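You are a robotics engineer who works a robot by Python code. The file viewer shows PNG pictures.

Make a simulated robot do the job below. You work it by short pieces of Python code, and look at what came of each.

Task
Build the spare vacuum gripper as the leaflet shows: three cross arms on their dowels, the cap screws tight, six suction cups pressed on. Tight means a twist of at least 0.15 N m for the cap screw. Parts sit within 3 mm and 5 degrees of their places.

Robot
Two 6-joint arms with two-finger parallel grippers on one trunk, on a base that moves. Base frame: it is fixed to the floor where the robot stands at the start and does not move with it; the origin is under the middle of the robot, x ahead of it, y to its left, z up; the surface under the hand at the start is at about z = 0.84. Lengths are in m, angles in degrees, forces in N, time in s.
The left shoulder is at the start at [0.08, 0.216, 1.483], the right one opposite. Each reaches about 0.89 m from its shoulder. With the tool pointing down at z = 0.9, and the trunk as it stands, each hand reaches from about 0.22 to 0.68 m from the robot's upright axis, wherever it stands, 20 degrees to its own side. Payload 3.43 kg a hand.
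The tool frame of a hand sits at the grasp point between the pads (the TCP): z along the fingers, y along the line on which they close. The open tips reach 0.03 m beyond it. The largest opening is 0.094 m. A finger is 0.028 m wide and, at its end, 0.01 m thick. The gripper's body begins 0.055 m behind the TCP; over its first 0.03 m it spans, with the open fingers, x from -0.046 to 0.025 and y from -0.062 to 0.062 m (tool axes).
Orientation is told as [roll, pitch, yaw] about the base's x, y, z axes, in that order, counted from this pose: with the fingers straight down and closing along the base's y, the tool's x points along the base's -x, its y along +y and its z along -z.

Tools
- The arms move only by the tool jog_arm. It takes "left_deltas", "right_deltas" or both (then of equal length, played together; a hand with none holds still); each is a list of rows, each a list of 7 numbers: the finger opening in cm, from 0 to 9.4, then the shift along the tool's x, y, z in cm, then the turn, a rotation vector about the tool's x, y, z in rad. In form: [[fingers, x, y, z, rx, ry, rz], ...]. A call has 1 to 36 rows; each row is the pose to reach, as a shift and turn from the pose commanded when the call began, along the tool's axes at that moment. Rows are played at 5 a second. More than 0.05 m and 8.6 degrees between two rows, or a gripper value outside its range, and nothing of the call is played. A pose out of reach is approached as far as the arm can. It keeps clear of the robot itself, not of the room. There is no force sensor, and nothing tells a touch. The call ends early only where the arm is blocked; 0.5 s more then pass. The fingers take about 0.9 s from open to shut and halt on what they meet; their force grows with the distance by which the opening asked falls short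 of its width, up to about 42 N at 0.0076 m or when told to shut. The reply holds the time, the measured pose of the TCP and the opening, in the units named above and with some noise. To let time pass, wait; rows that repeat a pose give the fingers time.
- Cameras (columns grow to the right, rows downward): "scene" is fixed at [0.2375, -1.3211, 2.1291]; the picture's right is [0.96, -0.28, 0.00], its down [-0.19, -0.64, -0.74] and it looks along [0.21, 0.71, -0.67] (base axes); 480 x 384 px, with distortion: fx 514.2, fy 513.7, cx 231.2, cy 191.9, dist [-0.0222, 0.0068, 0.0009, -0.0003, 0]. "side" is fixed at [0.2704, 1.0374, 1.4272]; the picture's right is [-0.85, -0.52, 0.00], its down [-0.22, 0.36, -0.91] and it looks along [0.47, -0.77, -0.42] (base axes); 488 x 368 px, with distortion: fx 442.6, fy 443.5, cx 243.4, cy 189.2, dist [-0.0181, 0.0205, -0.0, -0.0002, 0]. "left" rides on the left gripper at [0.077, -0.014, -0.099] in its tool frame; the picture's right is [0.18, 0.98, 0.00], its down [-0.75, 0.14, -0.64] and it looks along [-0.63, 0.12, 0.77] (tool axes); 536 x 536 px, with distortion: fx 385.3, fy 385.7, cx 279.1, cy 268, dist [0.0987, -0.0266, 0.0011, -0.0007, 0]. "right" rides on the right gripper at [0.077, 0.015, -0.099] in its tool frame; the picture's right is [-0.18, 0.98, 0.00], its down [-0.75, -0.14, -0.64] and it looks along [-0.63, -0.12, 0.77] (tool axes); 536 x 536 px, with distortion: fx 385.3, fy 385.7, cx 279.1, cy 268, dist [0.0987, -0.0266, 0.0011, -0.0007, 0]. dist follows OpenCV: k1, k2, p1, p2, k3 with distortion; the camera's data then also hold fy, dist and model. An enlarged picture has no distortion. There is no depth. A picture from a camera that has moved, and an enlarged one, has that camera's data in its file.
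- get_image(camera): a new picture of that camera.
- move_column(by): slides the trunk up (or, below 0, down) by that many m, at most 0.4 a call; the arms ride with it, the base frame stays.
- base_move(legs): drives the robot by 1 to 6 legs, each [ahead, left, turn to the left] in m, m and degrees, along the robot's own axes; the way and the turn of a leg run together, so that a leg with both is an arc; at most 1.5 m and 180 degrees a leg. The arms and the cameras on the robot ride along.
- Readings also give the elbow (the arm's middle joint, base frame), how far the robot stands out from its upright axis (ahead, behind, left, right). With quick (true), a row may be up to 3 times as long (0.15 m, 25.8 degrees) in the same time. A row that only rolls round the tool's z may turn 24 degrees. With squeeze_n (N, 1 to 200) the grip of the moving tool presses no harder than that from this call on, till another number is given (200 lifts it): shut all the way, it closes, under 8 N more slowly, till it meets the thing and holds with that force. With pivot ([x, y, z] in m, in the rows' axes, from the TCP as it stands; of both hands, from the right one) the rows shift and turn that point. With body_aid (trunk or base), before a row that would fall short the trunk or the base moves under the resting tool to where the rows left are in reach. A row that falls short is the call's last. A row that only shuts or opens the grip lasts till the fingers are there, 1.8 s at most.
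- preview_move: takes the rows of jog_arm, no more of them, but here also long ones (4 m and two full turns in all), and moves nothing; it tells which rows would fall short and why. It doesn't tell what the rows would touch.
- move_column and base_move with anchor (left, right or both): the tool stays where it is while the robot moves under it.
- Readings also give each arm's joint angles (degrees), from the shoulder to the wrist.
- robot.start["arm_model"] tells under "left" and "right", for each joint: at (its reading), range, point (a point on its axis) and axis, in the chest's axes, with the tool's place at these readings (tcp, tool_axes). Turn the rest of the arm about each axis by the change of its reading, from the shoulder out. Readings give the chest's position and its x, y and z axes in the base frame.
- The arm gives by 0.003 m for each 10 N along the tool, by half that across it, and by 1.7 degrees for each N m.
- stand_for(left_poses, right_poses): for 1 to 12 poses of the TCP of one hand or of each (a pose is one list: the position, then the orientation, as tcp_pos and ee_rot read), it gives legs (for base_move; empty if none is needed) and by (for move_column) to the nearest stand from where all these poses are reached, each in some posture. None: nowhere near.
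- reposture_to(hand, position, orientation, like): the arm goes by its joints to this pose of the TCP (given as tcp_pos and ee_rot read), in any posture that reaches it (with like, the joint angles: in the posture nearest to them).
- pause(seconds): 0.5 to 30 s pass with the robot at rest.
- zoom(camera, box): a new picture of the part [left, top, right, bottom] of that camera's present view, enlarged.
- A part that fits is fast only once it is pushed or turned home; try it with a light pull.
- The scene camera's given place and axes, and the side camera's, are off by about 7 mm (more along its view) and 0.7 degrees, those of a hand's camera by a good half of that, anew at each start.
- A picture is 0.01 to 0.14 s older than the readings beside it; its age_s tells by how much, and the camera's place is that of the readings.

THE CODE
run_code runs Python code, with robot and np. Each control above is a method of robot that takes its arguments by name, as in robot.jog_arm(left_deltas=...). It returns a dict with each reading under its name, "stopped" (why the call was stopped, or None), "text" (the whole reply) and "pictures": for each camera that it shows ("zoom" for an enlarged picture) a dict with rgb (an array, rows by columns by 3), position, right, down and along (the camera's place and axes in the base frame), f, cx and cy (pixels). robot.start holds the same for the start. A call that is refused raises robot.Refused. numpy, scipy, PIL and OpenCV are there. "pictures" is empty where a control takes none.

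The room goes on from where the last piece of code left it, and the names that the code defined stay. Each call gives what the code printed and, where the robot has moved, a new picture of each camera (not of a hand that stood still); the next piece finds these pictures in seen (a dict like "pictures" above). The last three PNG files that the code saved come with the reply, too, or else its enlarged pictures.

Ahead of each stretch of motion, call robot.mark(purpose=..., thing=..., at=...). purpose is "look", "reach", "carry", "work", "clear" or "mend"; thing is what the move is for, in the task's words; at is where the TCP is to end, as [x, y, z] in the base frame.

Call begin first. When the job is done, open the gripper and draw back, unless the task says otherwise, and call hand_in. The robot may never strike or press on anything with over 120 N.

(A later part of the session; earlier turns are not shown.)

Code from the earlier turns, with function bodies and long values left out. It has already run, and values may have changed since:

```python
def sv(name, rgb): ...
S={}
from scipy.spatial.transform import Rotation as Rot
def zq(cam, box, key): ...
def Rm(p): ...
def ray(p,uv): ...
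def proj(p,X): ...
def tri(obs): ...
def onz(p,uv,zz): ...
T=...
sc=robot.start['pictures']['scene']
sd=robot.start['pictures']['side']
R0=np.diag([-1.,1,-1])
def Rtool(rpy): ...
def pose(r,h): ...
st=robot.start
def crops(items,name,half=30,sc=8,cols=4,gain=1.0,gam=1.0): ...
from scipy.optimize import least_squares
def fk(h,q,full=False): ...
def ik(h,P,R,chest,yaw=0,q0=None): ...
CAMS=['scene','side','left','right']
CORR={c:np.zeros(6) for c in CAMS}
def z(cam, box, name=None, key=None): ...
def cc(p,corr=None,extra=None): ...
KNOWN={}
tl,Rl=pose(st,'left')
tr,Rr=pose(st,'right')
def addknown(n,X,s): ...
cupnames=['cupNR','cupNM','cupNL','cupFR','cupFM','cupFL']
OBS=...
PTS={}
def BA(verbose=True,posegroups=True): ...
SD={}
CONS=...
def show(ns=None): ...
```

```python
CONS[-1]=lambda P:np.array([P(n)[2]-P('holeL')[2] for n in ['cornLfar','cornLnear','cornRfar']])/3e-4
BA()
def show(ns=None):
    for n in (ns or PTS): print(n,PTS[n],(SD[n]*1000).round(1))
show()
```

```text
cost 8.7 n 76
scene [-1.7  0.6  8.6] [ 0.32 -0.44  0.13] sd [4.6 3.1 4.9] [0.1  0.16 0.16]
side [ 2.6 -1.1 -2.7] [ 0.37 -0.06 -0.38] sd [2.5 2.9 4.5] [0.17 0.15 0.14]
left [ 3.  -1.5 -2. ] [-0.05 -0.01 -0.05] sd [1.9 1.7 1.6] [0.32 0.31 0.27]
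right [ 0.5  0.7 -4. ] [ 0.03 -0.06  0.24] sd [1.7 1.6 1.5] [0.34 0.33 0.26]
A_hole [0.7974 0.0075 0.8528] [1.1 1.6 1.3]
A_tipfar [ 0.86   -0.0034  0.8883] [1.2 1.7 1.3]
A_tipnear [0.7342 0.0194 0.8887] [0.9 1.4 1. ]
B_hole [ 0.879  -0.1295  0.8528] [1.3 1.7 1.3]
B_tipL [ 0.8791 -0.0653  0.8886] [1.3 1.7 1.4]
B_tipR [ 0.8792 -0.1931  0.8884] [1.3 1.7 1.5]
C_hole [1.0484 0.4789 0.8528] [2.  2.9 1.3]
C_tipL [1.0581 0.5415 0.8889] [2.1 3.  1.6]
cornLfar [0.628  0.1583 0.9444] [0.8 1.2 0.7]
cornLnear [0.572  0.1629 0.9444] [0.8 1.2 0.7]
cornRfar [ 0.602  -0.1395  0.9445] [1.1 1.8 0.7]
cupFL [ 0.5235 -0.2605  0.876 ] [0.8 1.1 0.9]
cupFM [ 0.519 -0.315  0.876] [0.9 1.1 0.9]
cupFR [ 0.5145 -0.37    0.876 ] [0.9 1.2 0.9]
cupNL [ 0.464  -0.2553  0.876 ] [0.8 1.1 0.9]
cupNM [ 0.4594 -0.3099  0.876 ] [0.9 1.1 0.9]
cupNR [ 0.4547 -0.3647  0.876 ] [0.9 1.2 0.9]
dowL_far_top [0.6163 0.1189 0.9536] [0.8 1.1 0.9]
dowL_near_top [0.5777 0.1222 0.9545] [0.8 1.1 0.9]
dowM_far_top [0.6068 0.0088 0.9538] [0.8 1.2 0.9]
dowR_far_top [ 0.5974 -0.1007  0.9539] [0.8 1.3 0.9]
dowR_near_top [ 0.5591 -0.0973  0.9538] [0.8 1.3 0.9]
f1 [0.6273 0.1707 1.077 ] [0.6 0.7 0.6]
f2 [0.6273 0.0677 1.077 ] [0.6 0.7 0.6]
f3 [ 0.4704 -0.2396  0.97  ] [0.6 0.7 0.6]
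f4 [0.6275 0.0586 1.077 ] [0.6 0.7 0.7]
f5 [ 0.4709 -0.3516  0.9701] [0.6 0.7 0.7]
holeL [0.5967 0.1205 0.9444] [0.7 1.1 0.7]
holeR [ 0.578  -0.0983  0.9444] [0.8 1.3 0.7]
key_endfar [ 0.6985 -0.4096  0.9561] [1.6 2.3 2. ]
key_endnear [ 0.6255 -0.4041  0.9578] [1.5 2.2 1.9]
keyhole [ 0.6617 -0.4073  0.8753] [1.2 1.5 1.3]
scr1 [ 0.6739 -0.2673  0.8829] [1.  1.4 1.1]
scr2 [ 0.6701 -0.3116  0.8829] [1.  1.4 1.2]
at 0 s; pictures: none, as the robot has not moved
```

```python
z('scene',[200,40,330,180],'a.png','sc_leaf')
for k in ['sc_top','sc_base']: S[k]['cam']='scene'
S['sd_left']['cam']='side'
C=lambda k:cc(S[k])
print('TL',tri([(C('sc_leaf'),(238,54)),(C('sd_left'),(102,103))]))
print('TR',tri([(C('sc_leaf'),(317,198)),(C('sd_left'),(309,42))]))
print('BR',tri([(C('sc_leaf'),(202,365)),(C('sd_left'),(374,190))]))
print('BL',onz(C('sd_left'),(197,311),0.84),'footL',onz(C('sd_left'),(115,262),0.84),'footR',onz(C('sc_leaf'),(330,348),0.84))
print('lip',onz(C('sd_left'),(12,254),0.84),onz(C('sd_left'),(2,208),0.90), onz(C('sc_arm3'),(274,121),0.84),tri([(C('sc_arm3'),(284,52)),(C('sd_left'),(2,208))]))
sc['cam']='scene'; sd['cam']='side'
for uv in [(197,378),(175,240),(143,60),(447,335)]: print(uv,onz(cc(sc),uv,0.84))
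for uv in [(472,172),(340,360)]: print(uv,onz(cc(sd),uv,0.84))
print('foot',onz(cc(sd),(413,353),0.0))
for zz in (0.2,0.25,0.3):
    print(zz,[onz(C('sc_base'),uv,zz).round(3) for uv in [(226,343),(240,245),(58,365),(103,325),(263,320),(185,243)]])
z('side',[340,170,488,368],'b.png')
z('scene',[190,300,480,384],'c.png')
```

```text
TL (array([0.9241, 0.561 , 1.1106]), [0.0064, 0.0064])
TR (array([0.8855, 0.1435, 1.1026]), [0.0043, 0.0043])
BR (array([0.7344, 0.1566, 0.843 ]), [0.0039, 0.0039])
BL [0.782  0.5724 0.84  ] footL [0.9661 0.5586 0.84  ] footR [0.9303 0.1464 0.84  ]
lip [1.1192 0.6307 0.84  ] [1.1583 0.609  0.9   ] [1.1434 0.6082 0.84  ] (array([1.1492, 0.6118, 0.9019]), [0.0031, 0.0031])
(197, 378) [ 0.3359 -0.6172  0.84  ]
(175, 240) [ 0.3808 -0.1042  0.84  ]
(143, 60) [0.479  1.2328 0.84  ]
(447, 335) [ 1.0533 -0.6924  0.84  ]
(472, 172) [ 0.3354 -0.6251  0.84  ]
(340, 360) [0.4244 0.4557 0.84  ]
foot [ 0.3938 -0.5787  0.    ]
0.2 [array([ 0.143, -0.118,  0.2  ]), array([0.219, 0.159, 0.2  ]), array([-0.248, -0.063,  0.2  ]), array([-0.141,  0.016,  0.2  ]), array([ 0.24 , -0.081,  0.2  ]), array([0.079, 0.207, 0.2  ])]
0.25 [array([ 0.146, -0.149,  0.25 ]), array([0.219, 0.12 , 0.25 ]), array([-0.235, -0.095,  0.25 ]), array([-0.131, -0.018,  0.25 ]), array([ 0.24 , -0.114,  0.25 ]), array([0.083, 0.167, 0.25 ])]
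0.3 [array([ 0.148, -0.18 ,  0.3  ]), array([0.22 , 0.082, 0.3  ]), array([-0.222, -0.128,  0.3  ]), array([-0.121, -0.053,  0.3  ]), array([ 0.24 , -0.146,  0.3  ]), array([0.087, 0.128, 0.3  ])]
at 0 s; pictures: a.png, b.png, c.png
```

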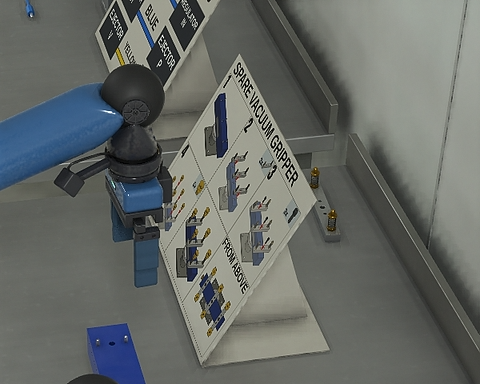

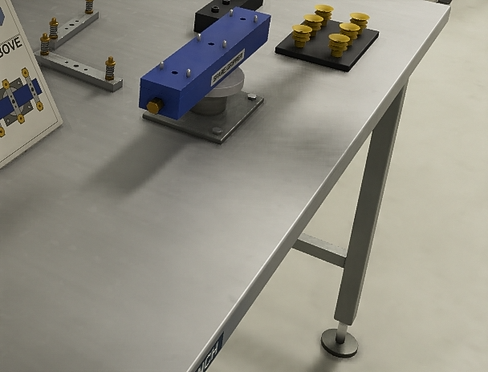

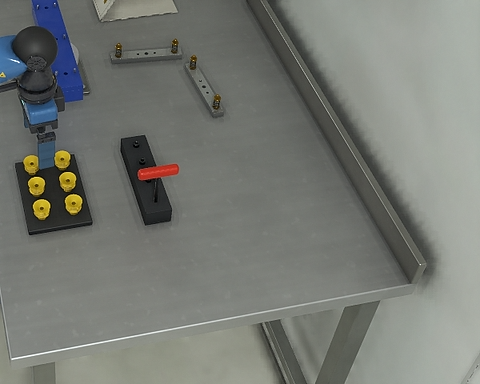

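```python
a=z('side',[55,160,135,220],None,'sd_TL'); b=z('side',[180,110,260,170],None,'sd_TR')
c=z('scene',[225,40,305,104],None,'sc_TL'); d=z('scene',[255,85,335,149],None,'sc_TR')
im=np.zeros((768,976,3),np.uint8)
for i,p in enumerate([a,b,c,d]):
    h,w=p['rgb'].shape[:2]; im[(i//2)*384:(i//2)*384+h,(i%2)*488:(i%2)*488+w]=p['rgb']
sv('a.png',im)
# mosaic of the robot base
tiles=[[z('scene',[x,y,x+120,y+96],None,f'sc_m{i}{j}') for j,x in enumerate([0,120])] for i,y in enumerate([96,192,288])]
sv('b.png',np.vstack([np.hstack([p['rgb'] for p in row]) for row in tiles]))
for row in tiles: print([(p['f'],p['cx'],p['cy']) for p in row])
for ps in [[1.048,0.479,0.874,0,0,81],[1.048,0.479,0.874,0,0,-99],[1.04,0.416,0.90,0,0,0]]:
    print(ps,robot.stand_for(left_poses=[ps])['text'].replace('\n',' '),'|',robot.stand_for(right_poses=[ps])['text'].replace('\n',' '))
```

```text
[(2039.4, 921.5, 383.3), (2049.4, 444.3, 383.6)]
[(2042.2, 922.1, 0.2), (2053.0, 444.5, -0.4)]
[(2035.2, 920.4, -381.1), (2045.8, 444.1, -383.1)]
[1.048, 0.479, 0.874, 0, 0, 81] legs: [[0.225, 0.3, 0.0], [0.0, 0.0, -60.0]] by: -0.3 | legs: [[0.225, 0.375, 0.0], [0.0, 0.0, 60.0]] by: -0.3
[1.048, 0.479, 0.874, 0, 0, -99] legs: [[0.225, 0.3, 0.0], [0.0, 0.0, -60.0]] by: -0.3 | legs: [[0.225, 0.375, 0.0], [0.0, 0.0, 60.0]] by: -0.3
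[1.04, 0.416, 0.9, 0, 0, 0] legs: [[0.225, 0.3, 0.0], [0.0, 0.0, -60.0]] by: -0.2 | legs: [[0.225, 0.375, 0.0], [0.0, 0.0, 60.0]] by: -0.2
at 0 s; pictures: scene, side, a.png, b.png
```

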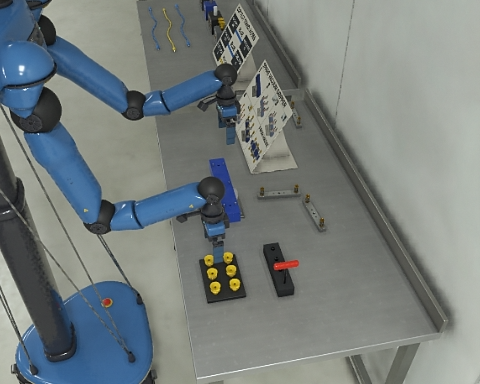

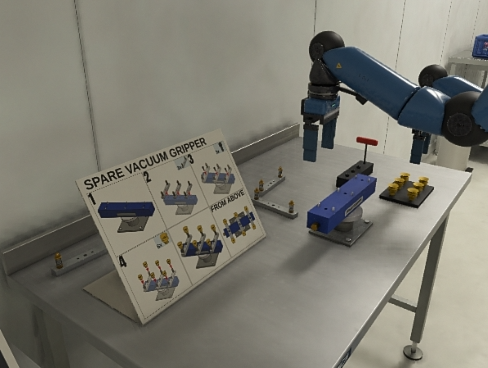

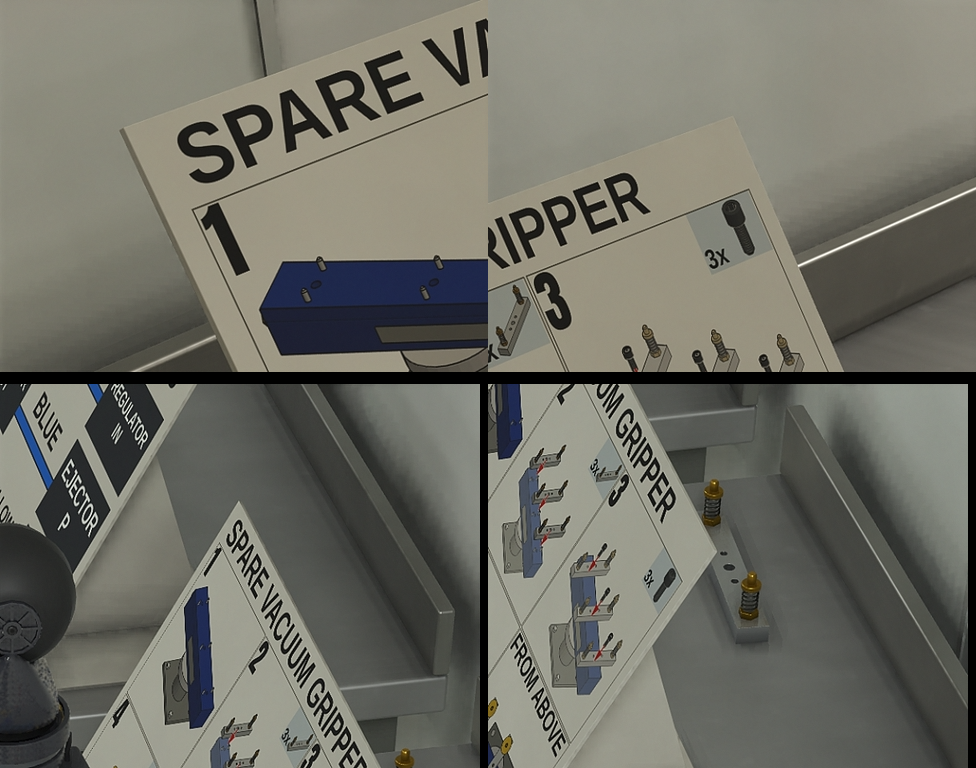

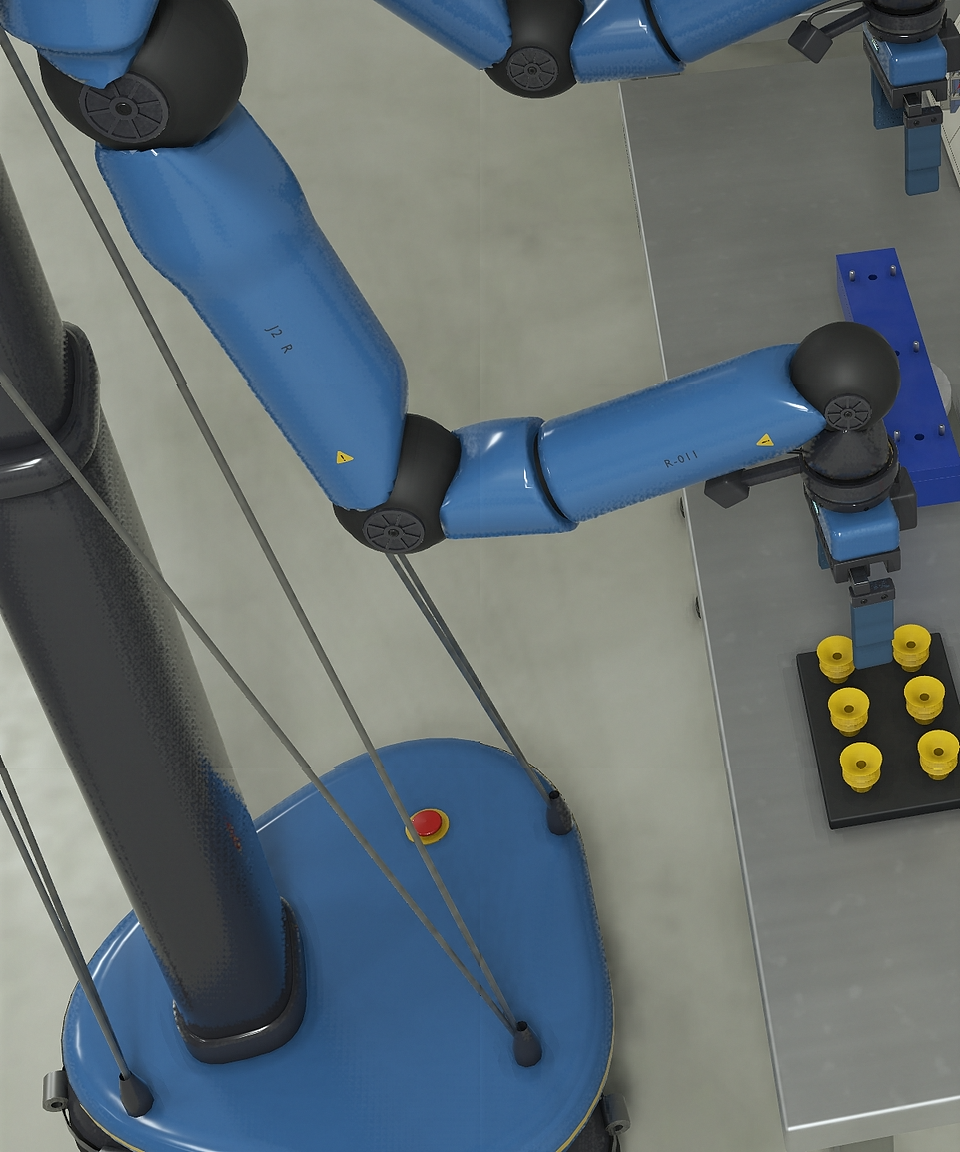

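```python
print('TL',tri([(C('sc_TL'),(239,501-384)),(C('sd_TL'),(124,126))]))
print('TR',tri([(C('sc_TR'),(716-488,552-384)),(C('sd_TR'),(733-488,116))]))
def mos(uv):
    u,v=uv; j=int(u//480); i=int(v//384); return C(f'sc_m{i}{j}'),(u-480*j,v-384*i)
for nm,uv in [('FRanchor',(521,1025)),('FLanchor',(555,795)),('Ranchor',(128,1078)),('rod1',(0,35)),('rod1b',(180,385)),('rod2',(0,378)),('rod3',(388,553)),('rod4',(400,553)),('rod5',(0,760)),('collar',(40,440)),('colbase',(240,1010)),('foot1',(683,507)),('foot2',(698,607))]:
    p,w=mos(uv); print(nm,[onz(p,w,zz).round(3).tolist() for zz in ([0,0.2,0.25,0.3] if 'anch' in nm or 'base' in nm or 'foot' in nm else [0.6,0.82,1.0,1.2,1.4])])
for ps in [[-1.3,0,0.87,0,0,0],[-1.0,0.6,0.87,0,0,0],[0.98,0,0.87,0,0,0],[1.02,0,0.87,0,0,0],[1.06,0,0.87,0,0,0],[1.02,-0.3,0.87,0,0,0],[1.06,-0.3,0.87,0,0,0],[1.06,0,1.15,0,0,0],[1.1,0,1.15,0,0,0],[1.14,0,1.15,0,0,0]]:
    print(ps,robot.stand_for(left_poses=[ps])['text'].replace('\n',' '))
```

```text
TL (array([0.9237, 0.5619, 1.1043]), [0.0001, 0.0001])
TR (array([0.887 , 0.1426, 1.1032]), [0.0001, 0.0001])
FRanchor [[0.133, 0.051, 0.0], [0.143, -0.078, 0.2], [0.145, -0.11, 0.25], [0.148, -0.142, 0.3]]
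FLanchor [[0.22, 0.367, 0.0], [0.221, 0.208, 0.2], [0.222, 0.169, 0.25], [0.222, 0.129, 0.3]]
Ranchor [[-0.305, 0.108, 0.0], [-0.254, -0.026, 0.2], [-0.241, -0.06, 0.25], [-0.229, -0.093, 0.3]]
rod1 [[-0.326, 1.417, 0.6], [-0.245, 1.023, 0.82], [-0.178, 0.7, 1.0], [-0.104, 0.341, 1.2], [-0.03, -0.018, 1.4]]
rod1b [[-0.095, 0.578, 0.6], [-0.047, 0.304, 0.82], [-0.008, 0.081, 1.0], [0.036, -0.168, 1.2], [0.079, -0.416, 1.4]]
rod2 [[-0.292, 0.647, 0.6], [-0.216, 0.364, 0.82], [-0.153, 0.132, 1.0], [-0.083, -0.126, 1.2], [-0.014, -0.383, 1.4]]
rod3 [[0.106, 0.245, 0.6], [0.125, 0.019, 0.82], [0.141, -0.165, 1.0], [0.158, -0.37, 1.2], [0.175, -0.575, 1.4]]
rod4 [[0.118, 0.241, 0.6], [0.135, 0.016, 0.82], [0.15, -0.167, 1.0], [0.165, -0.372, 1.2], [0.181, -0.576, 1.4]]
rod5 [[-0.266, 0.077, 0.6], [-0.194, -0.124, 0.82], [-0.134, -0.288, 1.0], [-0.068, -0.471, 1.2], [-0.002, -0.654, 1.4]]
collar [[-0.245, 0.527, 0.6], [-0.175, 0.261, 0.82], [-0.118, 0.043, 1.0], [-0.055, -0.198, 1.2], [0.009, -0.44, 1.4]]
colbase [[-0.179, 0.161, 0.0], [-0.14, 0.022, 0.2], [-0.13, -0.012, 0.25], [-0.12, -0.047, 0.3]]
foot1 [[0.478, 0.831, 0.0], [0.455, 0.628, 0.2], [0.45, 0.578, 0.25], [0.444, 0.527, 0.3]]
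foot2 [[0.46, 0.631, 0.0], [0.439, 0.448, 0.2], [0.434, 0.402, 0.25], [0.429, 0.356, 0.3]]
[-1.3, 0, 0.87, 0, 0, 0] legs: [[-0.675, -0.3, 0.0], [0.0, 0.0, 60.0]] by: -0.2
[-1.0, 0.6, 0.87, 0, 0, 0] legs: [[-0.675, 0.075, 0.0], [0.0, 0.0, 30.0]] by: -0.1
[0.98, 0, 0.87, 0, 0, 0] legs: [[0.225, 0.0, 0.0], [0.0, 0.0, -60.0]] by: -0.2
[1.02, 0, 0.87, 0, 0, 0] legs: [[0.225, 0.0, 0.0], [0.0, 0.0, -60.0]] by: -0.2
[1.06, 0, 0.87, 0, 0, 0] legs: [[0.225, 0.0, 0.0], [0.0, 0.0, -60.0]] by: -0.3
[1.02, -0.3, 0.87, 0, 0, 0] legs: [[0.675, -0.975, 0.0]] by: -0.2
[1.06, -0.3, 0.87, 0, 0, 0] legs: None by: None
[1.06, 0, 1.15, 0, 0, 0] legs: [[0.225, 0.0, 0.0], [0.0, 0.0, -60.0]] by: 0.0
[1.1, 0, 1.15, 0, 0, 0] legs: None by: None
[1.14, 0, 1.15, 0, 0, 0] legs: None by: None
at 0 s; pictures: scene, side
```

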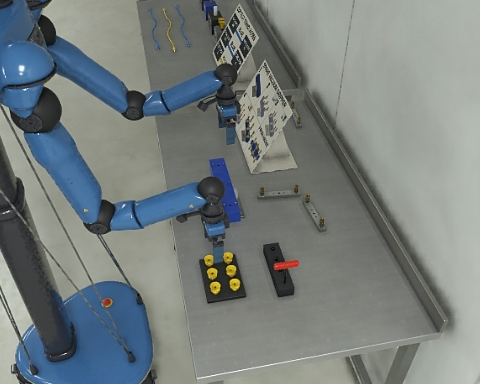

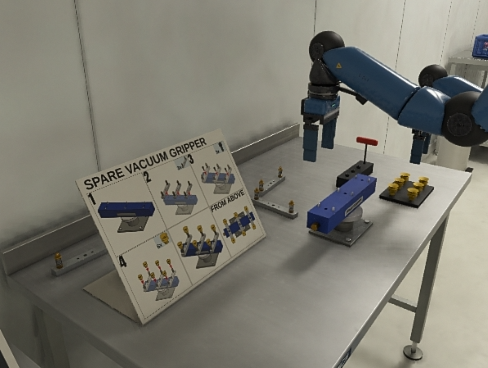

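```python
LTL=np.array([0.9237,0.5619,1.1043]); LTR=np.array([0.887,0.1426,1.1035])
def Rz(a): return Rot.from_euler('z',a,degrees=True).as_matrix()
def segd(a,b,c,d,n=60):
    s=np.linspace(0,1,n)[:,None]; P=a+(b-a)*s; u=(d-c); t=np.clip((P-c)@u/(u@u),0,1)[:,None]
    return np.linalg.norm(P-(c+u*t),axis=1),s[:,0]
def clear(h,q,chest,yaw):
    P,R,pts=fk(h,q,True); W=[Rz(yaw)@p+chest for p in pts]
    d,s=segd(W[4],W[5],LTL,LTR); return float(np.min(d-(0.039-0.006*s)))
Cc=np.array([1.0484,0.4789,0.874])
for (bx,by,hd) in [(0.225,0.375,-60),(0.25,0.37,-65),(0.265,0.37,-65),(0.28,0.37,-70)]:
  for cz in [1.507,1.48,1.45,1.42,1.38]:
    out=[]
    for dz in [0,0.015,0.03,0.05,0.08,0.12,0.2,0.28]:
        ch=np.array([bx,by,cz]); q,e,er=ik('left',Cc+[0,0,dz],Rtool([0,0,-99]),ch,hd,q0=[60,40,0,40,0,-80,30])
        out.append('%5.0f(%3.0f%s)'%(1000*clear('left',q,ch,hd),q[3],'!' if e>0.001 or er>0.3 else ' '))
    print(bx,by,hd,cz,' '.join(out),q.round(0))
```

```text
0.225 0.375 -60 1.507   -14( 12!)     1( 12!)    16( 12!)    36( 12!)    65( 12!)    81( 31 )   119( 53 )   155( 63 ) [  66.   47.    0.   63.   -0. -110. -105.]
0.225 0.375 -60 1.48   -10( 12!)     4( 12!)    19( 12!)    37( 12!)    53( 24 )    66( 41 )   106( 57 )   141( 65 ) [  66.   48.    0.   65.   -0. -114. -105.]
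0.225 0.375 -60 1.45    -9( 12!)     5( 12!)    19( 12!)    24( 24 )    31( 38 )    51( 48 )    91( 61 )   122( 70!) [  66.   48.    0.   70.   -0. -115. -105.]
0.225 0.375 -60 1.42    -9( 12!)    -3( 18 )    -5( 30 )     1( 38 )    15( 46 )    37( 54 )    77( 64 )   103( 76!) [  66.   48.    0.   76.   -0. -115. -105.]
0.225 0.375 -60 1.38   -31( 34 )   -36( 40 )   -29( 44 )   -19( 48 )    -3( 54 )    19( 60 )    58( 68!)    81( 83!) [  66.   48.    0.   83.   -0. -115. -105.]
0.25 0.37 -65 1.507    -3( 12!)    12( 12!)    26( 12!)    45( 12!)    49( 33 )    66( 47 )   105( 63 )   139( 72 ) [  74.   42.    0.   72.   -0. -114. -108.]
0.25 0.37 -65 1.48    -0( 12!)    13( 12!)    27( 12!)    22( 31 )    32( 43 )    52( 53 )    92( 66 )   121( 77!) [  74.   42.    0.   77.   -0. -115. -108.]
0.25 0.37 -65 1.45    -0( 12!)    -8( 28 )    -5( 36 )     3( 43 )    17( 51 )    38( 59 )    77( 70 )   103( 83!) [  74.   41.    0.   83.   -0. -115. -108.]
0.25 0.37 -65 1.42   -34( 36 )   -29( 42 )   -23( 46 )   -13( 51 )     3( 57 )    25( 64 )    62( 72 )    86( 88!) [  74.   41.    0.   88.   -0. -115. -108.]
0.25 0.37 -65 1.38   -15( 49 )   -23( 52 )   -31( 55 )   -31( 59 )   -14( 64 )     7( 69 )    41( 81!)    67( 94!) [  74.   41.    0.   94.   -0. -115. -108.]
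0.265 0.37 -65 1.507     3( 12!)    17( 12!)    31( 12!)    30( 29 )    39( 43 )    58( 54 )    98( 68 )   129( 78!) [  74.   39.    0.   78.   -0. -115. -108.]
0.265 0.37 -65 1.48     5( 12!)     6( 22 )     5( 33 )    11( 42 )    25( 50 )    46( 59 )    85( 71 )   111( 84!) [  74.   38.    0.   84.   -0. -115. -108.]
0.265 0.37 -65 1.45   -24( 33 )   -20( 40 )   -14( 45 )    -5( 50 )    10( 57 )    32( 64 )    69( 74 )    94( 90!) [  74.   38.    0.   90.   -0. -115. -108.]
0.265 0.37 -65 1.42   -29( 45 )   -36( 49 )   -30( 53 )   -19( 57 )    -3( 63 )    18( 69 )    54( 79!)    78( 95!) [  74.   37.    0.   95.   -0. -115. -108.]
0.265 0.37 -65 1.38    -9( 55 )   -17( 58 )   -25( 61 )   -36( 64 )   -20( 69 )     1( 73 )    35( 88!)    61(100!) [  74.   38.    0.  100.   -0. -115. -108.]
0.28 0.37 -70 1.507     8( 12!)    22( 12!)    18( 27 )    21( 38 )    33( 49 )    53( 58 )    92( 72 )   121( 83!) [  82.   36.    0.   83.   -0. -115. -111.]
0.28 0.37 -70 1.48    -6( 24 )    -7( 34 )    -3( 41 )     5( 48 )    20( 56 )    41( 64 )    78( 75 )   104( 89!) [  82.   35.    0.   89.   -0. -115. -111.]
0.28 0.37 -70 1.45   -32( 41 )   -27( 46 )   -20( 50 )   -10( 56 )     6( 62 )    27( 68 )    63( 78 )    87( 94!) [  82.   35.    0.   94.   -0. -115. -111.]
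0.28 0.37 -70 1.42   -24( 50 )   -31( 54 )   -34( 58 )   -24( 62 )    -8( 67 )    13( 73 )    47( 84!)    72( 99!) [  82.   35.    0.   99.   -0. -115. -111.]
0.28 0.37 -70 1.38    -4( 60 )   -12( 63 )   -21( 65 )   -33( 68 )   -25( 73 )    -4( 77 )    30( 92!)    55(104!) [  82.   36.    0.  104.   -0. -115. -111.]
at 0 s; pictures: none, as the robot has not moved
```

```python
stemR=2*PTS['C_hole']-PTS['C_tipL']; print(stemR)
G=np.array([stemR[0],stemR[1],0.896])
for (bx,by,hd) in [(0.24,0.36,-65),(0.255,0.36,-65),(0.27,0.36,-70),(0.28,0.35,-72)]:
  for cz in [1.507,1.495,1.48,1.465,1.45]:
    out=[]
    for dz in [0,0.015,0.03,0.05,0.08,0.12,0.2,0.28]:
        ch=np.array([bx,by,cz]); q,e,er=ik('left',G+[0,0,dz],Rtool([0,0,-9]),ch,hd,q0=[60,40,0,40,0,-80,30])
        out.append('%5.0f(%3.0f%s)'%(1000*clear('left',q,ch,hd),q[3],'!' if e>0.001 or er>0.3 else ' '))
    print(bx,by,hd,cz,' '.join(out),q.round(0))
crops([(S['sd_arm3'],(143,190)),(S['sd_arms'],(309,268))],'a.png',half=50,sc=5,gam=0.7)
# how straight will the arm go? (nothing moves)
for dx in [4,6,7,8,9,10,11,12,13]:
    r=robot.preview_move(left_deltas=[[9.4,-dx,-10,10,0,0,0]])
    q,e,er=ik('left',[0.6273+dx/100,0.0147,1.007],R0,np.array([0,0,1.4816]))
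    print(dx,q[3].round(0),round(e,4),r['text'][:250])
```

```text
[1.0388 0.4163 0.8167]
0.24 0.36 -65 1.507    18( 12!)    32( 12!)    42( 16 )    41( 33 )    54( 45 )    75( 55 )   115( 68 )   144( 78!) [  69.   41.    0.   78.   -0. -115.  -13.]
0.24 0.36 -65 1.495    19( 12!)    33( 12!)    28( 29 )    34( 38 )    48( 48 )    69( 57 )   109( 69 )   136( 81!) [  69.   40.    0.   81.   -0. -115.  -13.]
0.24 0.36 -65 1.48    19( 12!)    13( 29 )    17( 36 )    25( 44 )    41( 52 )    62( 60 )   101( 71 )   127( 84!) [  69.   40.    0.   84.   -0. -115.  -13.]
0.24 0.36 -65 1.465    -1( 29 )     2( 36 )     8( 42 )    18( 48 )    34( 55 )    55( 62 )    94( 72 )   118( 87!) [  69.   40.    0.   87.   -0. -115.  -13.]
0.24 0.36 -65 1.45   -13( 36 )    -7( 42 )     0( 47 )    11( 52 )    27( 58 )    49( 64 )    86( 73 )   110( 89!) [  69.   40.    0.   89.   -0. -115.  -13.]
0.255 0.36 -65 1.507    23( 12!)    22( 25 )    24( 35 )    32( 43 )    47( 52 )    68( 60 )   108( 72 )   135( 85!) [  69.   37.    0.   85.   -0. -115.  -13.]
0.255 0.36 -65 1.495    12( 22 )    12( 33 )    17( 40 )    26( 47 )    41( 55 )    63( 63 )   102( 74 )   127( 87!) [  69.   36.    0.   87.   -0. -115.  -13.]
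0.255 0.36 -65 1.48    -3( 33 )     2( 40 )     8( 45 )    18( 51 )    34( 58 )    56( 65 )    94( 75 )   119( 90!) [  69.   36.    0.   90.   -0. -115.  -13.]
0.255 0.36 -65 1.465   -13( 40 )    -7( 45 )     1( 50 )    11( 55 )    28( 61 )    49( 67 )    86( 77 )   110( 93!) [  69.   36.    0.   93.   -0. -115.  -13.]
0.255 0.36 -65 1.45   -21( 45 )   -14( 50 )    -7( 53 )     4( 58 )    21( 63 )    43( 70 )    78( 80!)   102( 95!) [  69.   36.    0.   95.   -0. -115.  -13.]
0.27 0.36 -70 1.507     8( 29 )    11( 37 )    16( 43 )    26( 50 )    41( 57 )    63( 65 )   101( 77 )   127( 91!) [  76.   33.    0.   91.   -0. -115.  -15.]
0.27 0.36 -70 1.495    -1( 36 )     3( 42 )    10( 47 )    20( 53 )    36( 60 )    58( 67 )    95( 78 )   120( 93!) [  76.   33.    0.   93.   -0. -115.  -15.]
0.27 0.36 -70 1.48   -11( 42 )    -5( 47 )     2( 52 )    13( 57 )    29( 63 )    51( 70 )    87( 80 )   111( 96!) [  76.   33.    0.   96.   -0. -115.  -15.]
0.27 0.36 -70 1.465   -20( 47 )   -13( 52 )    -5( 55 )     6( 60 )    23( 66 )    44( 72 )    79( 82!)   103( 98!) [  76.   33.    0.   98.   -0. -115.  -15.]
0.27 0.36 -70 1.45   -28( 52 )   -20( 55 )   -12( 59 )    -1( 63 )    16( 68 )    37( 74 )    71( 86!)    96(101!) [  76.   33.    0.  101.   -0. -115.  -15.]
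0.28 0.35 -72 1.507     3( 35 )     7( 42 )    13( 47 )    23( 53 )    39( 60 )    60( 68 )    97( 79 )   122( 93!) [  80.   32.    0.   93.   -0. -115.  -17.]
0.28 0.35 -72 1.495    -6( 40 )    -0( 46 )     7( 51 )    17( 56 )    33( 63 )    55( 70 )    91( 80 )   116( 96!) [  80.   32.    0.   96.   -0. -115.  -17.]
0.28 0.35 -72 1.48   -15( 46 )    -8( 51 )    -1( 55 )    10( 59 )    27( 65 )    48( 72 )    83( 82!)   107( 98!) [  80.   32.    0.   98.   -0. -115.  -17.]
0.28 0.35 -72 1.465   -23( 51 )   -15( 55 )    -8( 58 )     3( 63 )    20( 68 )    41( 74 )    75( 85!)    99(101!) [  80.   32.    0.  101.   -0. -115.  -17.]
0.28 0.35 -72 1.45   -30( 55 )   -23( 58 )   -14( 62 )    -3( 65 )    14( 71 )    34( 76 )    67( 89!)    92(103!) [  80.   32.    0.  103.   -0. -115.  -17.]
4 29.0 0.0 every row is in reach
6 12.0 0.0024 left hand would fall short: row 1 (row 1: the arm is stretched; short by 0.014 m and 0.0 degrees; the last pose is in reach with the trunk moved by -0.05 m; with body_aid the robot looks for a place from which the rows are in reach)
7 12.0 0.0044 left hand would fall short: row 1 (row 1: the arm is stretched; short by 0.024 m and 0.0 degrees; the last pose is in reach with the trunk moved by -0.05 m; with body_aid the robot looks for a place from which the rows are in reach)
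8 12.0 0.0066 left hand would fall short: row 1 (row 1: the arm is stretched; short by 0.034 m and 0.0 degrees; the last pose is in reach with the trunk moved by -0.1 m; with body_aid the robot looks for a place from which the rows are in reach)
9 12.0 0.0089 left hand would fall short: row 1 (row 1: the arm is stretched; short by 0.043 m and 0.0 degrees; the last pose is in reach with the trunk moved by -0.15 m; with body_aid the robot looks for a place from which the rows are in reach)
10 12.0 0.0113 left hand would fall short: row 1 (row 1: the arm is stretched; short by 0.051 m and 0.0 degrees; the last pose is in reach with the trunk moved by -0.2 m; with body_aid the robot looks for a place from which the rows are in reach)
11 12.0 0.0138 left hand would fall short: row 1 (row 1: the arm is stretched; short by 0.06 m and 0.0 degrees; no clear posture reaches the last pose from here; it does with the base 0.1 m ahead and 0.0 to the left and the trunk moved by -0.15; with body_aid the r
12 12.0 0.0165 left hand would fall short: row 1 (row 1: the arm is stretched; short by 0.07 m and 0.0 degrees; no clear posture reaches the last pose from here; it does with the base 0.1 m ahead and 0.0 to the left and the trunk moved by -0.15; with body_aid the r
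13 12.0 0.0195 left hand would fall short: row 1 (row 1: the arm is stretched; short by 0.078 m and 0.0 degrees; no clear posture reaches the last pose from here; it does with the base 0.1 m ahead and 0.0 to the left and the trunk moved by -0.15; with body_aid the
at 0 s; pictures: scene, side, a.png
```

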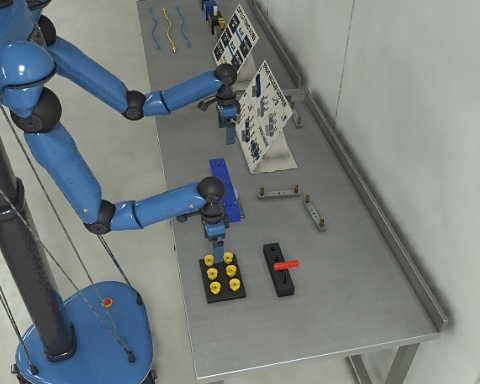

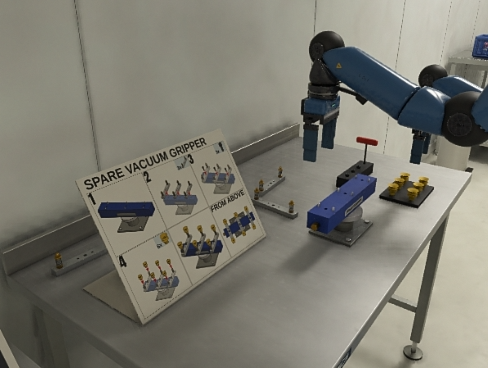

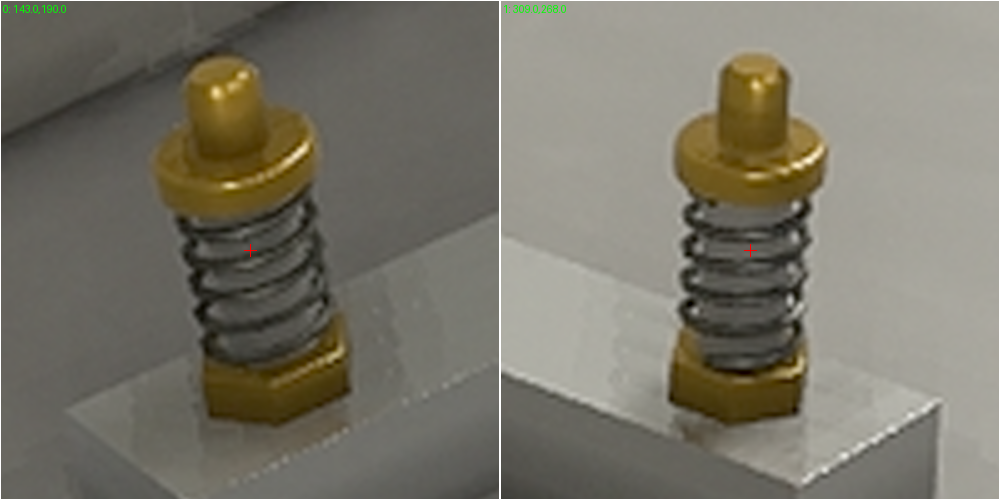

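```python
tipC=np.array([1.0388,0.4163,0.866])
for (bx,by,hd) in [(0.24,0.36,-68),(0.255,0.36,-70),(0.27,0.36,-72),(0.285,0.35,-75)]:
    best=[]
    for tilt in [-5,0,4,8,12,16]:
        R=Rz(-9)@Rot.from_euler('y',tilt,degrees=True).as_matrix()@R0
        P=tipC-0.03*R[:,2]+[0,0,0.014*abs(np.sin(np.radians(tilt)))*0]
        for cz in np.arange(1.507,1.38,-0.004):
            ch=np.array([bx,by,cz]); q,e,er=ik('left',P,R,ch,hd,q0=[70,60,0,30,0,-80,-10])
            if e<3e-4 and q[3]>=26: best.append((tilt,round(float(cz),3),round(1000*clear('left',q,ch,hd)),int(q[3]))); break
    print(bx,by,hd,best)
# wall and the neighbouring table
print('lip top',onz(C('sc_TR'),(788-488,407-384),0.90),onz(C('sc_TR'),(804-488,405-384),0.90),'lip foot',onz(C('sc_TR'),(780-488,475-384),0.84))
```

```text
0.24 0.36 -68 [(-5, 1.495, -1, 27), (0, 1.467, 1, 27), (4, 1.439, -3, 27), (8, 1.411, -5, 26)]
0.255 0.36 -70 [(-5, 1.507, -2, 32), (0, 1.487, 5, 28), (4, 1.463, 4, 27), (8, 1.435, -1, 27), (12, 1.403, -8, 27)]
0.27 0.36 -72 [(-5, 1.507, -9, 40), (0, 1.507, 10, 27), (4, 1.483, 8, 28), (8, 1.459, 7, 27), (12, 1.431, 2, 26), (16, 1.399, -7, 26)]
0.285 0.35 -75 [(-5, 1.507, -13, 46), (0, 1.507, 1, 36), (4, 1.499, 13, 28), (8, 1.475, 10, 28), (12, 1.451, 9, 26), (16, 1.419, -2, 27)]
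lip top [1.1449 0.6089 0.9   ] [1.158  0.6081 0.9   ] lip foot [1.1435 0.6078 0.84  ]
at 0 s; pictures: none, as the robot has not moved
```

```python
z('scene',[190,0,320,104],'a.png','sc_nb')
print('nb leaflet top right',onz(cc(sc),(258,37),1.104),onz(cc(sd),(0,345),1.0))
print('nb lip',onz(C('sc_TR'),(755-488,407-384),0.90),onz(C('sc_TR'),(755-488,440-384),0.84))
dC=(PTS['C_tipL']-PTS['C_hole'])*[1,1,0]; dC/=np.linalg.norm(dC); yawC=np.degrees(np.arctan2(dC[1],dC[0])); print(yawC)
LBL=np.array([0.775,0.575,0.843]); LBR=np.array([0.7365,0.156,0.843])
def leafd(P):
    P=np.atleast_2d(P); a=LTR-LBR; b=LBL-LBR
    s=np.clip((P-LBR)@a/(a@a),0,1); t=np.clip((P-LBR)@b/(b@b),0,1)
    return np.linalg.norm(P-(LBR+s[:,None]*a+t[:,None]*b),axis=1)-0.003
def clear2(h,q,chest,yaw):
    P,R,pts=fk(h,q,True); W=[Rz(yaw)@p+chest for p in pts]; s=np.linspace(0,1,30)[:,None]
    fa=np.min(leafd(W[4]+(W[5]-W[4])*s)-(0.039-0.006*s[:,0]))
    el=np.min(leafd(W[3]+(W[4]-W[3])*s)-0.05)
    return float(min(fa,el))
def Rlean(yaw,lean):  # tool x along -(cos yaw, sin yaw); lean>0: fingers point ahead (wrist back)
    return Rz(yaw)@Rot.from_euler('y',-lean,degrees=True).as_matrix()@R0
for (bx,by,hd) in [(0.24,0.38,-50),(0.255,0.38,-55),(0.265,0.38,-60),(0.27,0.40,-55)]:
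  for s_ in [0.0,0.04,0.065]:
    best=[]
    for lean in [20,30,40,50,60]:
        R=Rlean(yawC-180,lean); tip=PTS['C_hole']*[1,1,0]+dC*s_+[0,0,0.842+0.014*np.sin(np.radians(lean))]
        P=tip-0.03*R[:,2]
        for cz in np.arange(1.507,1.1,-0.01):
            ch=np.array([bx,by,cz]); q,e,er=ik('left',P,R,ch,hd,q0=[70,60,0,30,-30,-90,-90])
            if e<3e-4 and er<0.2 and q[3]>=26: best.append((lean,round(float(cz),2),round(1000*clear2('left',q,ch,hd)),int(q[5]))); break
    print(bx,by,hd,s_,best)
```

```text
nb leaflet top right [0.9653 0.778  1.104 ] [0.7714 0.8272 1.    ]
nb lip [1.1205 0.6163 0.9   ] [1.1445 0.663  0.84  ]
81.22597871740486
0.24 0.38 -50 0.0 [(20, 1.36, -39, -86), (30, 1.32, -39, -92), (40, 1.26, -28, -101), (50, 1.2, -29, -108)]
0.24 0.38 -50 0.04 [(20, 1.33, -39, -89), (30, 1.28, -19, -97), (40, 1.21, -18, -106)]
0.24 0.38 -50 0.065 [(20, 1.3, -25, -94), (30, 1.24, -17, -102), (40, 1.15, -8, -112)]
0.255 0.38 -55 0.0 [(20, 1.39, -38, -85), (30, 1.35, -39, -92), (40, 1.3, -33, -99), (50, 1.24, -35, -107)]
0.255 0.38 -55 0.04 [(20, 1.36, -39, -89), (30, 1.31, -25, -97), (40, 1.25, -24, -105), (50, 1.17, -17, -114)]
0.255 0.38 -55 0.065 [(20, 1.34, -28, -90), (30, 1.28, -20, -100), (40, 1.21, -12, -109)]
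0.265 0.38 -60 0.0 [(20, 1.41, -38, -83), (30, 1.37, -38, -90), (40, 1.31, -40, -101), (50, 1.25, -43, -109)]
0.265 0.38 -60 0.04 [(20, 1.38, -39, -87), (30, 1.33, -30, -96), (40, 1.27, -29, -104), (50, 1.19, -24, -114)]
0.265 0.38 -60 0.065 [(20, 1.36, -33, -88), (30, 1.3, -22, -99), (40, 1.23, -18, -108)]
0.27 0.4 -55 0.0 [(20, 1.42, -37, -82), (30, 1.39, -40, -87), (40, 1.34, -26, -96), (50, 1.29, -26, -103), (60, 1.23, -21, -111)]
0.27 0.4 -55 0.04 [(20, 1.4, -38, -84), (30, 1.36, -17, -91), (40, 1.3, -16, -101), (50, 1.24, -7, -109)]
0.27 0.4 -55 0.065 [(20, 1.38, -23, -87), (30, 1.33, -10, -96), (40, 1.27, -4, -105), (50, 1.2, 3, -113)]
at 0 s; pictures: a.png
```

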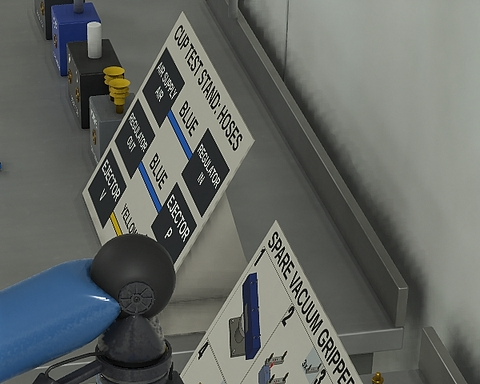

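```python
LAST=dict(robot.start)
def rd(r,pr=True):
    global LAST
    LAST=r
    if pr:
        print('stopped:',r['stopped'],'clock',r.get('clock'))
        for h in ('left','right'):
            if h+'_tcp_pos' in r: print(h,r[h+'_tcp_pos'],r[h+'_ee_rot'],r[h+'_opening'],r[h+'_joint angles'])
        print('base',r.get('robot x, y, heading'),'chest',r.get('chest position'))
    return r
def arcleg(cur,tgt):
    th=np.radians(tgt[2]-cur[2]); d=Rz(-cur[2])[:2,:2]@(np.array(tgt[:2])-np.array(cur[:2]))
    if abs(th)>1e-4:
        V=np.array([[np.sin(th),-(1-np.cos(th))],[1-np.cos(th),np.sin(th)]])/th; d=np.linalg.solve(V,d)
    return [float(d[0]),float(d[1]),float(np.degrees(th))]
leg=arcleg([0,0,0],[0.235,0.355,-72]); print(leg)
robot.mark(purpose='reach',thing='far cross arm',at=[1.039,0.416,0.897])
r=rd(robot.base_move(legs=[leg])); print(r['text'])
```

```text
[-0.019823605900230967, 0.4546610791406298, -72.0]
stopped: None clock 3.4
left [0.5431, -0.2027, 1.1067] [0.1, 0.1, -71.5] 0.0939 [-10.5, 37.7, 0.0, 76.0, 0.0, -113.7, 10.5]
right [0.1047, -0.1845, 1.0011] [-0.1, -0.1, -71.4] 0.0939 [11.7, 8.2, 0.0, 102.2, 0.1, -110.3, -11.7]
base [0.2331, 0.3565, -71.4] chest [0.2349, 0.3564, 1.4831]
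clock: 3.4
left_tcp_pos: [0.5431, -0.2027, 1.1067]
left_ee_rot: [0.1, 0.1, -71.5]
left_opening: 0.0939
left_joint angles: [-10.5, 37.7, 0.0, 76.0, 0.0, -113.7, 10.5]
left_elbow: [0.4972, 0.1027, 1.2219]
right_tcp_pos: [0.1047, -0.1845, 1.0011]
right_ee_rot: [-0.1, -0.1, -71.4]
right_opening: 0.0939
right_joint angles: [11.7, 8.2, 0.0, 102.2, 0.1, -110.3, -11.7]
right_elbow: [0.0655, 0.1256, 1.1279]
trunk travel left (down, up): [-0.814, 0.026]
robot x, y, heading: [0.2331, 0.3565, -71.4]
stands out: [0.674, 0.344, 0.34, 0.357]
chest position: [0.2349, 0.3564, 1.4831]
chest axes: [[0.318, -0.9481, -0.0004], [0.9481, 0.318, -0.0011], [0.0011, 0.0, 1.0]]
cut short: leg 1
at 3 s; pictures: scene, right, left, side
```

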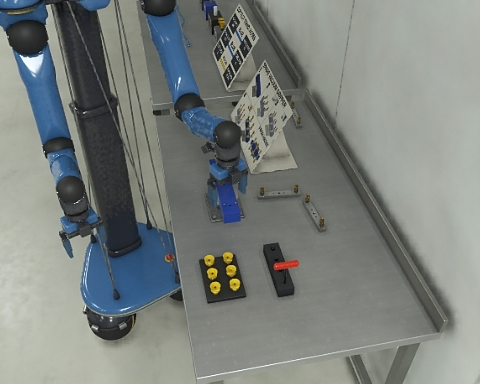

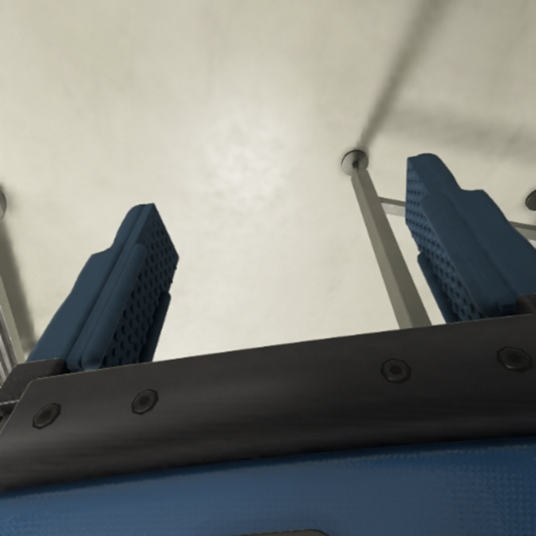

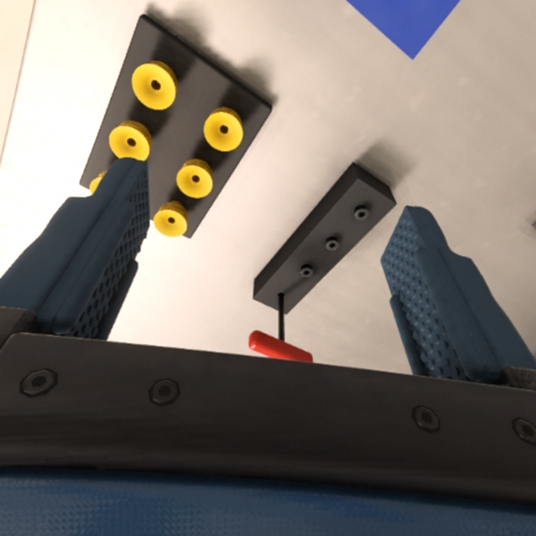

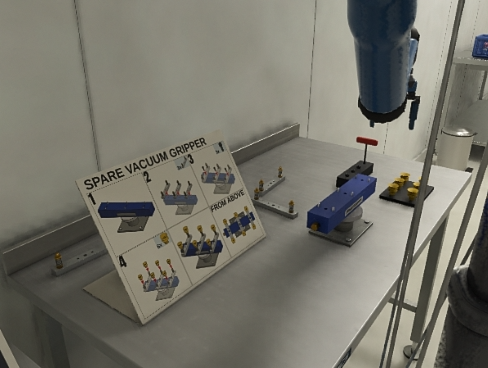

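```python
z('scene',[90,20,250,260],'a.png','sc_r2'); z('side',[328,130,488,368],'b.png','sd_r2'); z('scene',[60,190,260,350],'c.png','sc_r3')
z('left',[60,30,300,270],None,'l1a'); z('left',[230,140,420,380],None,'l1b')
```

```text
at 3 s; pictures: a.png, b.png, c.png
```

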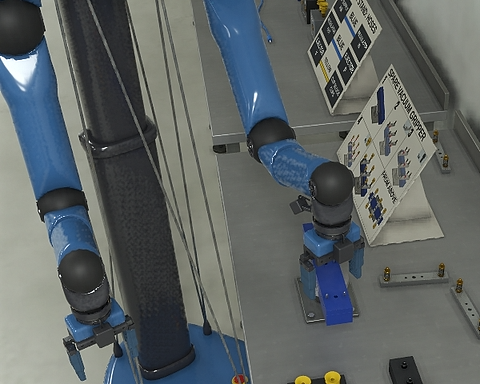

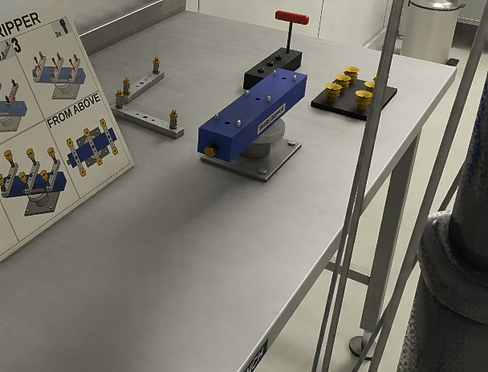

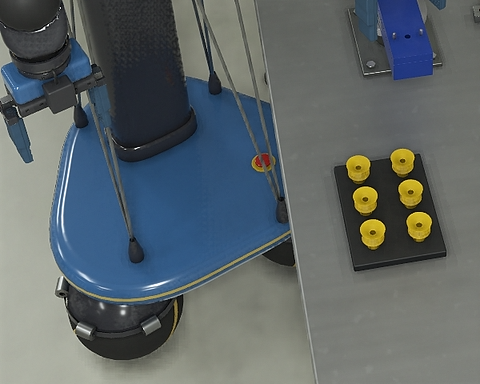

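```python
b1=np.array([0.2349,0.3564,0]); R1=Rz(-71.46)
def inrobot(p,b,R):
    q=dict(p); q['position']=R.T@(p['position']-b)
    for k in('right','down','along'): q[k]=R.T@p[k]
    return q
r3=inrobot(C('sc_r3'),b1,R1); r2=inrobot(C('sc_r2'),b1,R1); d2=inrobot(C('sd_r2'),b1,R1)
for nm,u0,u1 in [('FR',(521,1025),(133,238)),('FL',(555,795),(281,198)),('RR',(128,1078),(78,106)),('estop',(427,822),(263,160))]:
    print(nm,tri([mos(u0),(r3,u1)]))
def plane(p,a,b):
    o,d1=ray(p,a); _,d2_=ray(p,b); n=np.cross(d1,d2_); n/=np.linalg.norm(n); return n,n@o
def lineat(pls,zz):
    A=np.array([n[:2] for n,c in pls]); b=np.array([c-n[2]*zz for n,c in pls]); x=np.linalg.lstsq(A,b,rcond=None)[0]; return np.r_[x,zz],A@x-b
m00=mos((0,0))[0]
def mpl(a,b):
    o,d1=ray(*mos(a)); _,d2_=ray(*mos(b)); n=np.cross(d1,d2_); n/=np.linalg.norm(n); return n,n@o
first={'rod3':mpl((552,793),(388,553)),'rod4':mpl((552,793),(400,553))}
second={'a':plane(r2,(245,378),(155,30)),'b':plane(r2,(243,378),(100,60))}
third={'s1':plane(d2,(315,368),(399,5)),'s2':plane(d2,(326,368),(393,40)),'s3':plane(d2,(370,368),(462,160))}
for k2,p2 in second.items():
    for k3,p3 in third.items():
        X,e=lineat([first['rod3'],p2,p3],0.82); X0,_=lineat([first['rod3'],p2,p3],0.3); Xw=R1@X+b1
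        print(k2,k3,X,e,X0,'world',Xw,'gap',round(0.386-(Xw[0]*.9962-Xw[1]*.0872),3))
    X,e=lineat([first['rod3'],p2],0.82); print(k2,X,R1@X+b1)
```

```text
FR (array([ 0.1494, -0.1615,  0.3295]), [0.0002, 0.0002])
FL (array([0.2226, 0.106 , 0.3288]), [0.0003, 0.0003])
RR (array([-0.2223, -0.1095,  0.3252]), [0.0004, 0.0004])
estop (array([0.0841, 0.1422, 0.2847]), [0.0016, 0.0016])
a s1 [0.0939 0.1115 0.82  ] [-0.0007  0.0048  0.0044] [0.2283 0.1067 0.3   ] world [0.3705 0.3028 0.82  ] gap 0.043
a s2 [0.097  0.1048 0.82  ] [ 0.0001 -0.0005 -0.0005] [0.2349 0.0925 0.3   ] world [0.3651 0.2977 0.82  ] gap 0.048
a s3 [0.1063 0.0702 0.82  ] [-0.002  -0.0301 -0.0314] [0.2346 0.0828 0.3   ] world [0.3353 0.278  0.82  ] gap 0.076
a [0.0967 0.1055 0.82  ] [0.3657 0.2982 0.82  ]
b s1 [0.1062 0.0771 0.82  ] [0.0001 0.0361 0.0355] [0.2261 0.113  0.3   ] world [0.3418 0.2802 0.82  ] gap 0.07
b s2 [0.108  0.0713 0.82  ] [-0.0001  0.0309  0.0302] [0.2304 0.1002 0.3   ] world [0.3368 0.2767 0.82  ] gap 0.075
b s3 [0.1198 0.0339 0.82  ] [-0.0006 -0.0027 -0.003 ] [0.2261 0.0932 0.3   ] world [0.3051 0.2536 0.82  ] gap 0.104
b [0.1195 0.0368 0.82  ] [0.3078 0.2548 0.82  ]
at 3 s; pictures: none, as the robot has not moved
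```

```python
for (bx,by,hd) in [(0.262,0.395,-76),(0.262,0.395,-72),(0.268,0.395,-82)]:
    for cz in [1.507,1.50,1.495,1.49]:
        ch=np.array([bx,by,cz]); q,e,er=ik('left',[1.0388,0.4163,0.897],Rtool([0,0,-9]),ch,hd,q0=[70,60,0,30,0,-80,-10])
        rod=Rz(hd)@[0.099,0.11,0]+[bx,by,0]
        print(bx,by,hd,cz,round(1000*clear('left',q,ch,hd)),q.round(0),round(e,4),'rod gap',round(0.384-0.004-(rod[0]*.9962-rod[1]*.0872),3))
leg=arcleg([0.2349,0.3564,-71.45],[0.262,0.395,-76]); print(leg)
r=rd(robot.base_move(legs=[leg])); print(r['text'][-200:])
r=rd(robot.move_column(by=0.022)); print(r['trunk travel left (down, up)'])
```

```text
0.262 0.395 -76 1.507 20 [ 81.  45.   0.  18.  -0. -63. -14.] 0.0 rod gap 0.017
0.262 0.395 -76 1.5 10 [ 81.  42.   0.  26.  -0. -68. -14.] 0.0 rod gap 0.017
0.262 0.395 -76 1.495 5 [ 81.  41.   0.  30.  -0. -70. -14.] 0.0 rod gap 0.017
0.262 0.395 -76 1.49 1 [ 81.  39.   0.  33.  -0. -72. -14.] 0.0 rod gap 0.017
0.262 0.395 -72 1.507 15 [ 75.  43.   0.  22.  -0. -65. -12.] 0.0 rod gap 0.013
0.262 0.395 -72 1.5 7 [ 75.  41.   0.  29.  -0. -69. -12.] 0.0 rod gap 0.013
0.262 0.395 -72 1.495 3 [ 75.  39.   0.  32.  -0. -71. -12.] 0.0 rod gap 0.013
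0.262 0.395 -72 1.49 -1 [ 75.  39.   0.  34.  -0. -73. -12.] 0.0 rod gap 0.013
0.268 0.395 -82 1.507 22 [ 89.  46.   0.  16.  -0. -62. -16.] 0.0 rod gap 0.018
0.268 0.395 -82 1.5 11 [ 89.  42.   0.  26.  -0. -68. -16.] 0.0 rod gap 0.018
0.268 0.395 -82 1.495 6 [ 89.  41.   0.  29.  -0. -70. -16.] 0.0 rod gap 0.018
0.268 0.395 -82 1.49 2 [ 89.  40.   0.  32.  -0. -72. -16.] 0.0 rod gap 0.018
[-0.02946623214524036, 0.036841288002803105, -4.549999999999997]
stopped: stopped in leg 1: the robot was blocked (the scanner: something stands in the base's way); the commanded pose is now the measured one clock 6.3
left [0.529, -0.1907, 1.1076] [0.0, -0.1, -74.7] 0.0939 [-10.5, 37.7, 0.0, 76.0, 0.0, -113.7, 10.5]
right [0.0912, -0.1493, 1.001] [0.1, -0.1, -74.6] 0.0939 [11.6, 8.2, 0.0, 102.2, 0.1, -110.3, -11.7]
base [0.2551, 0.3838, -74.5] chest [0.2526, 0.3842, 1.4816]
 -0.9643, -0.0002], [0.9643, 0.2648, 0.0001], [0.0, -0.0003, 1.0]]
stopped in leg 1: the robot was blocked (the scanner: something stands in the base's way); the commanded pose is now the measured one
stopped: None clock 7.3
left [0.53, -0.1908, 1.1283] [0.0, 0.0, -74.7] 0.0939 [-10.4, 37.7, 0.0, 76.0, 0.0, -113.8, 10.4]
right [0.0923, -0.1488, 1.0213] [0.1, -0.1, -74.6] 0.0939 [11.6, 8.2, 0.0, 102.3, 0.1, -110.4, -11.6]
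base [0.2551, 0.3838, -74.5] chest [0.2533, 0.3826, 1.5036]
[-0.836, 0.004]
at 7 s; pictures: scene, right, left, side
```

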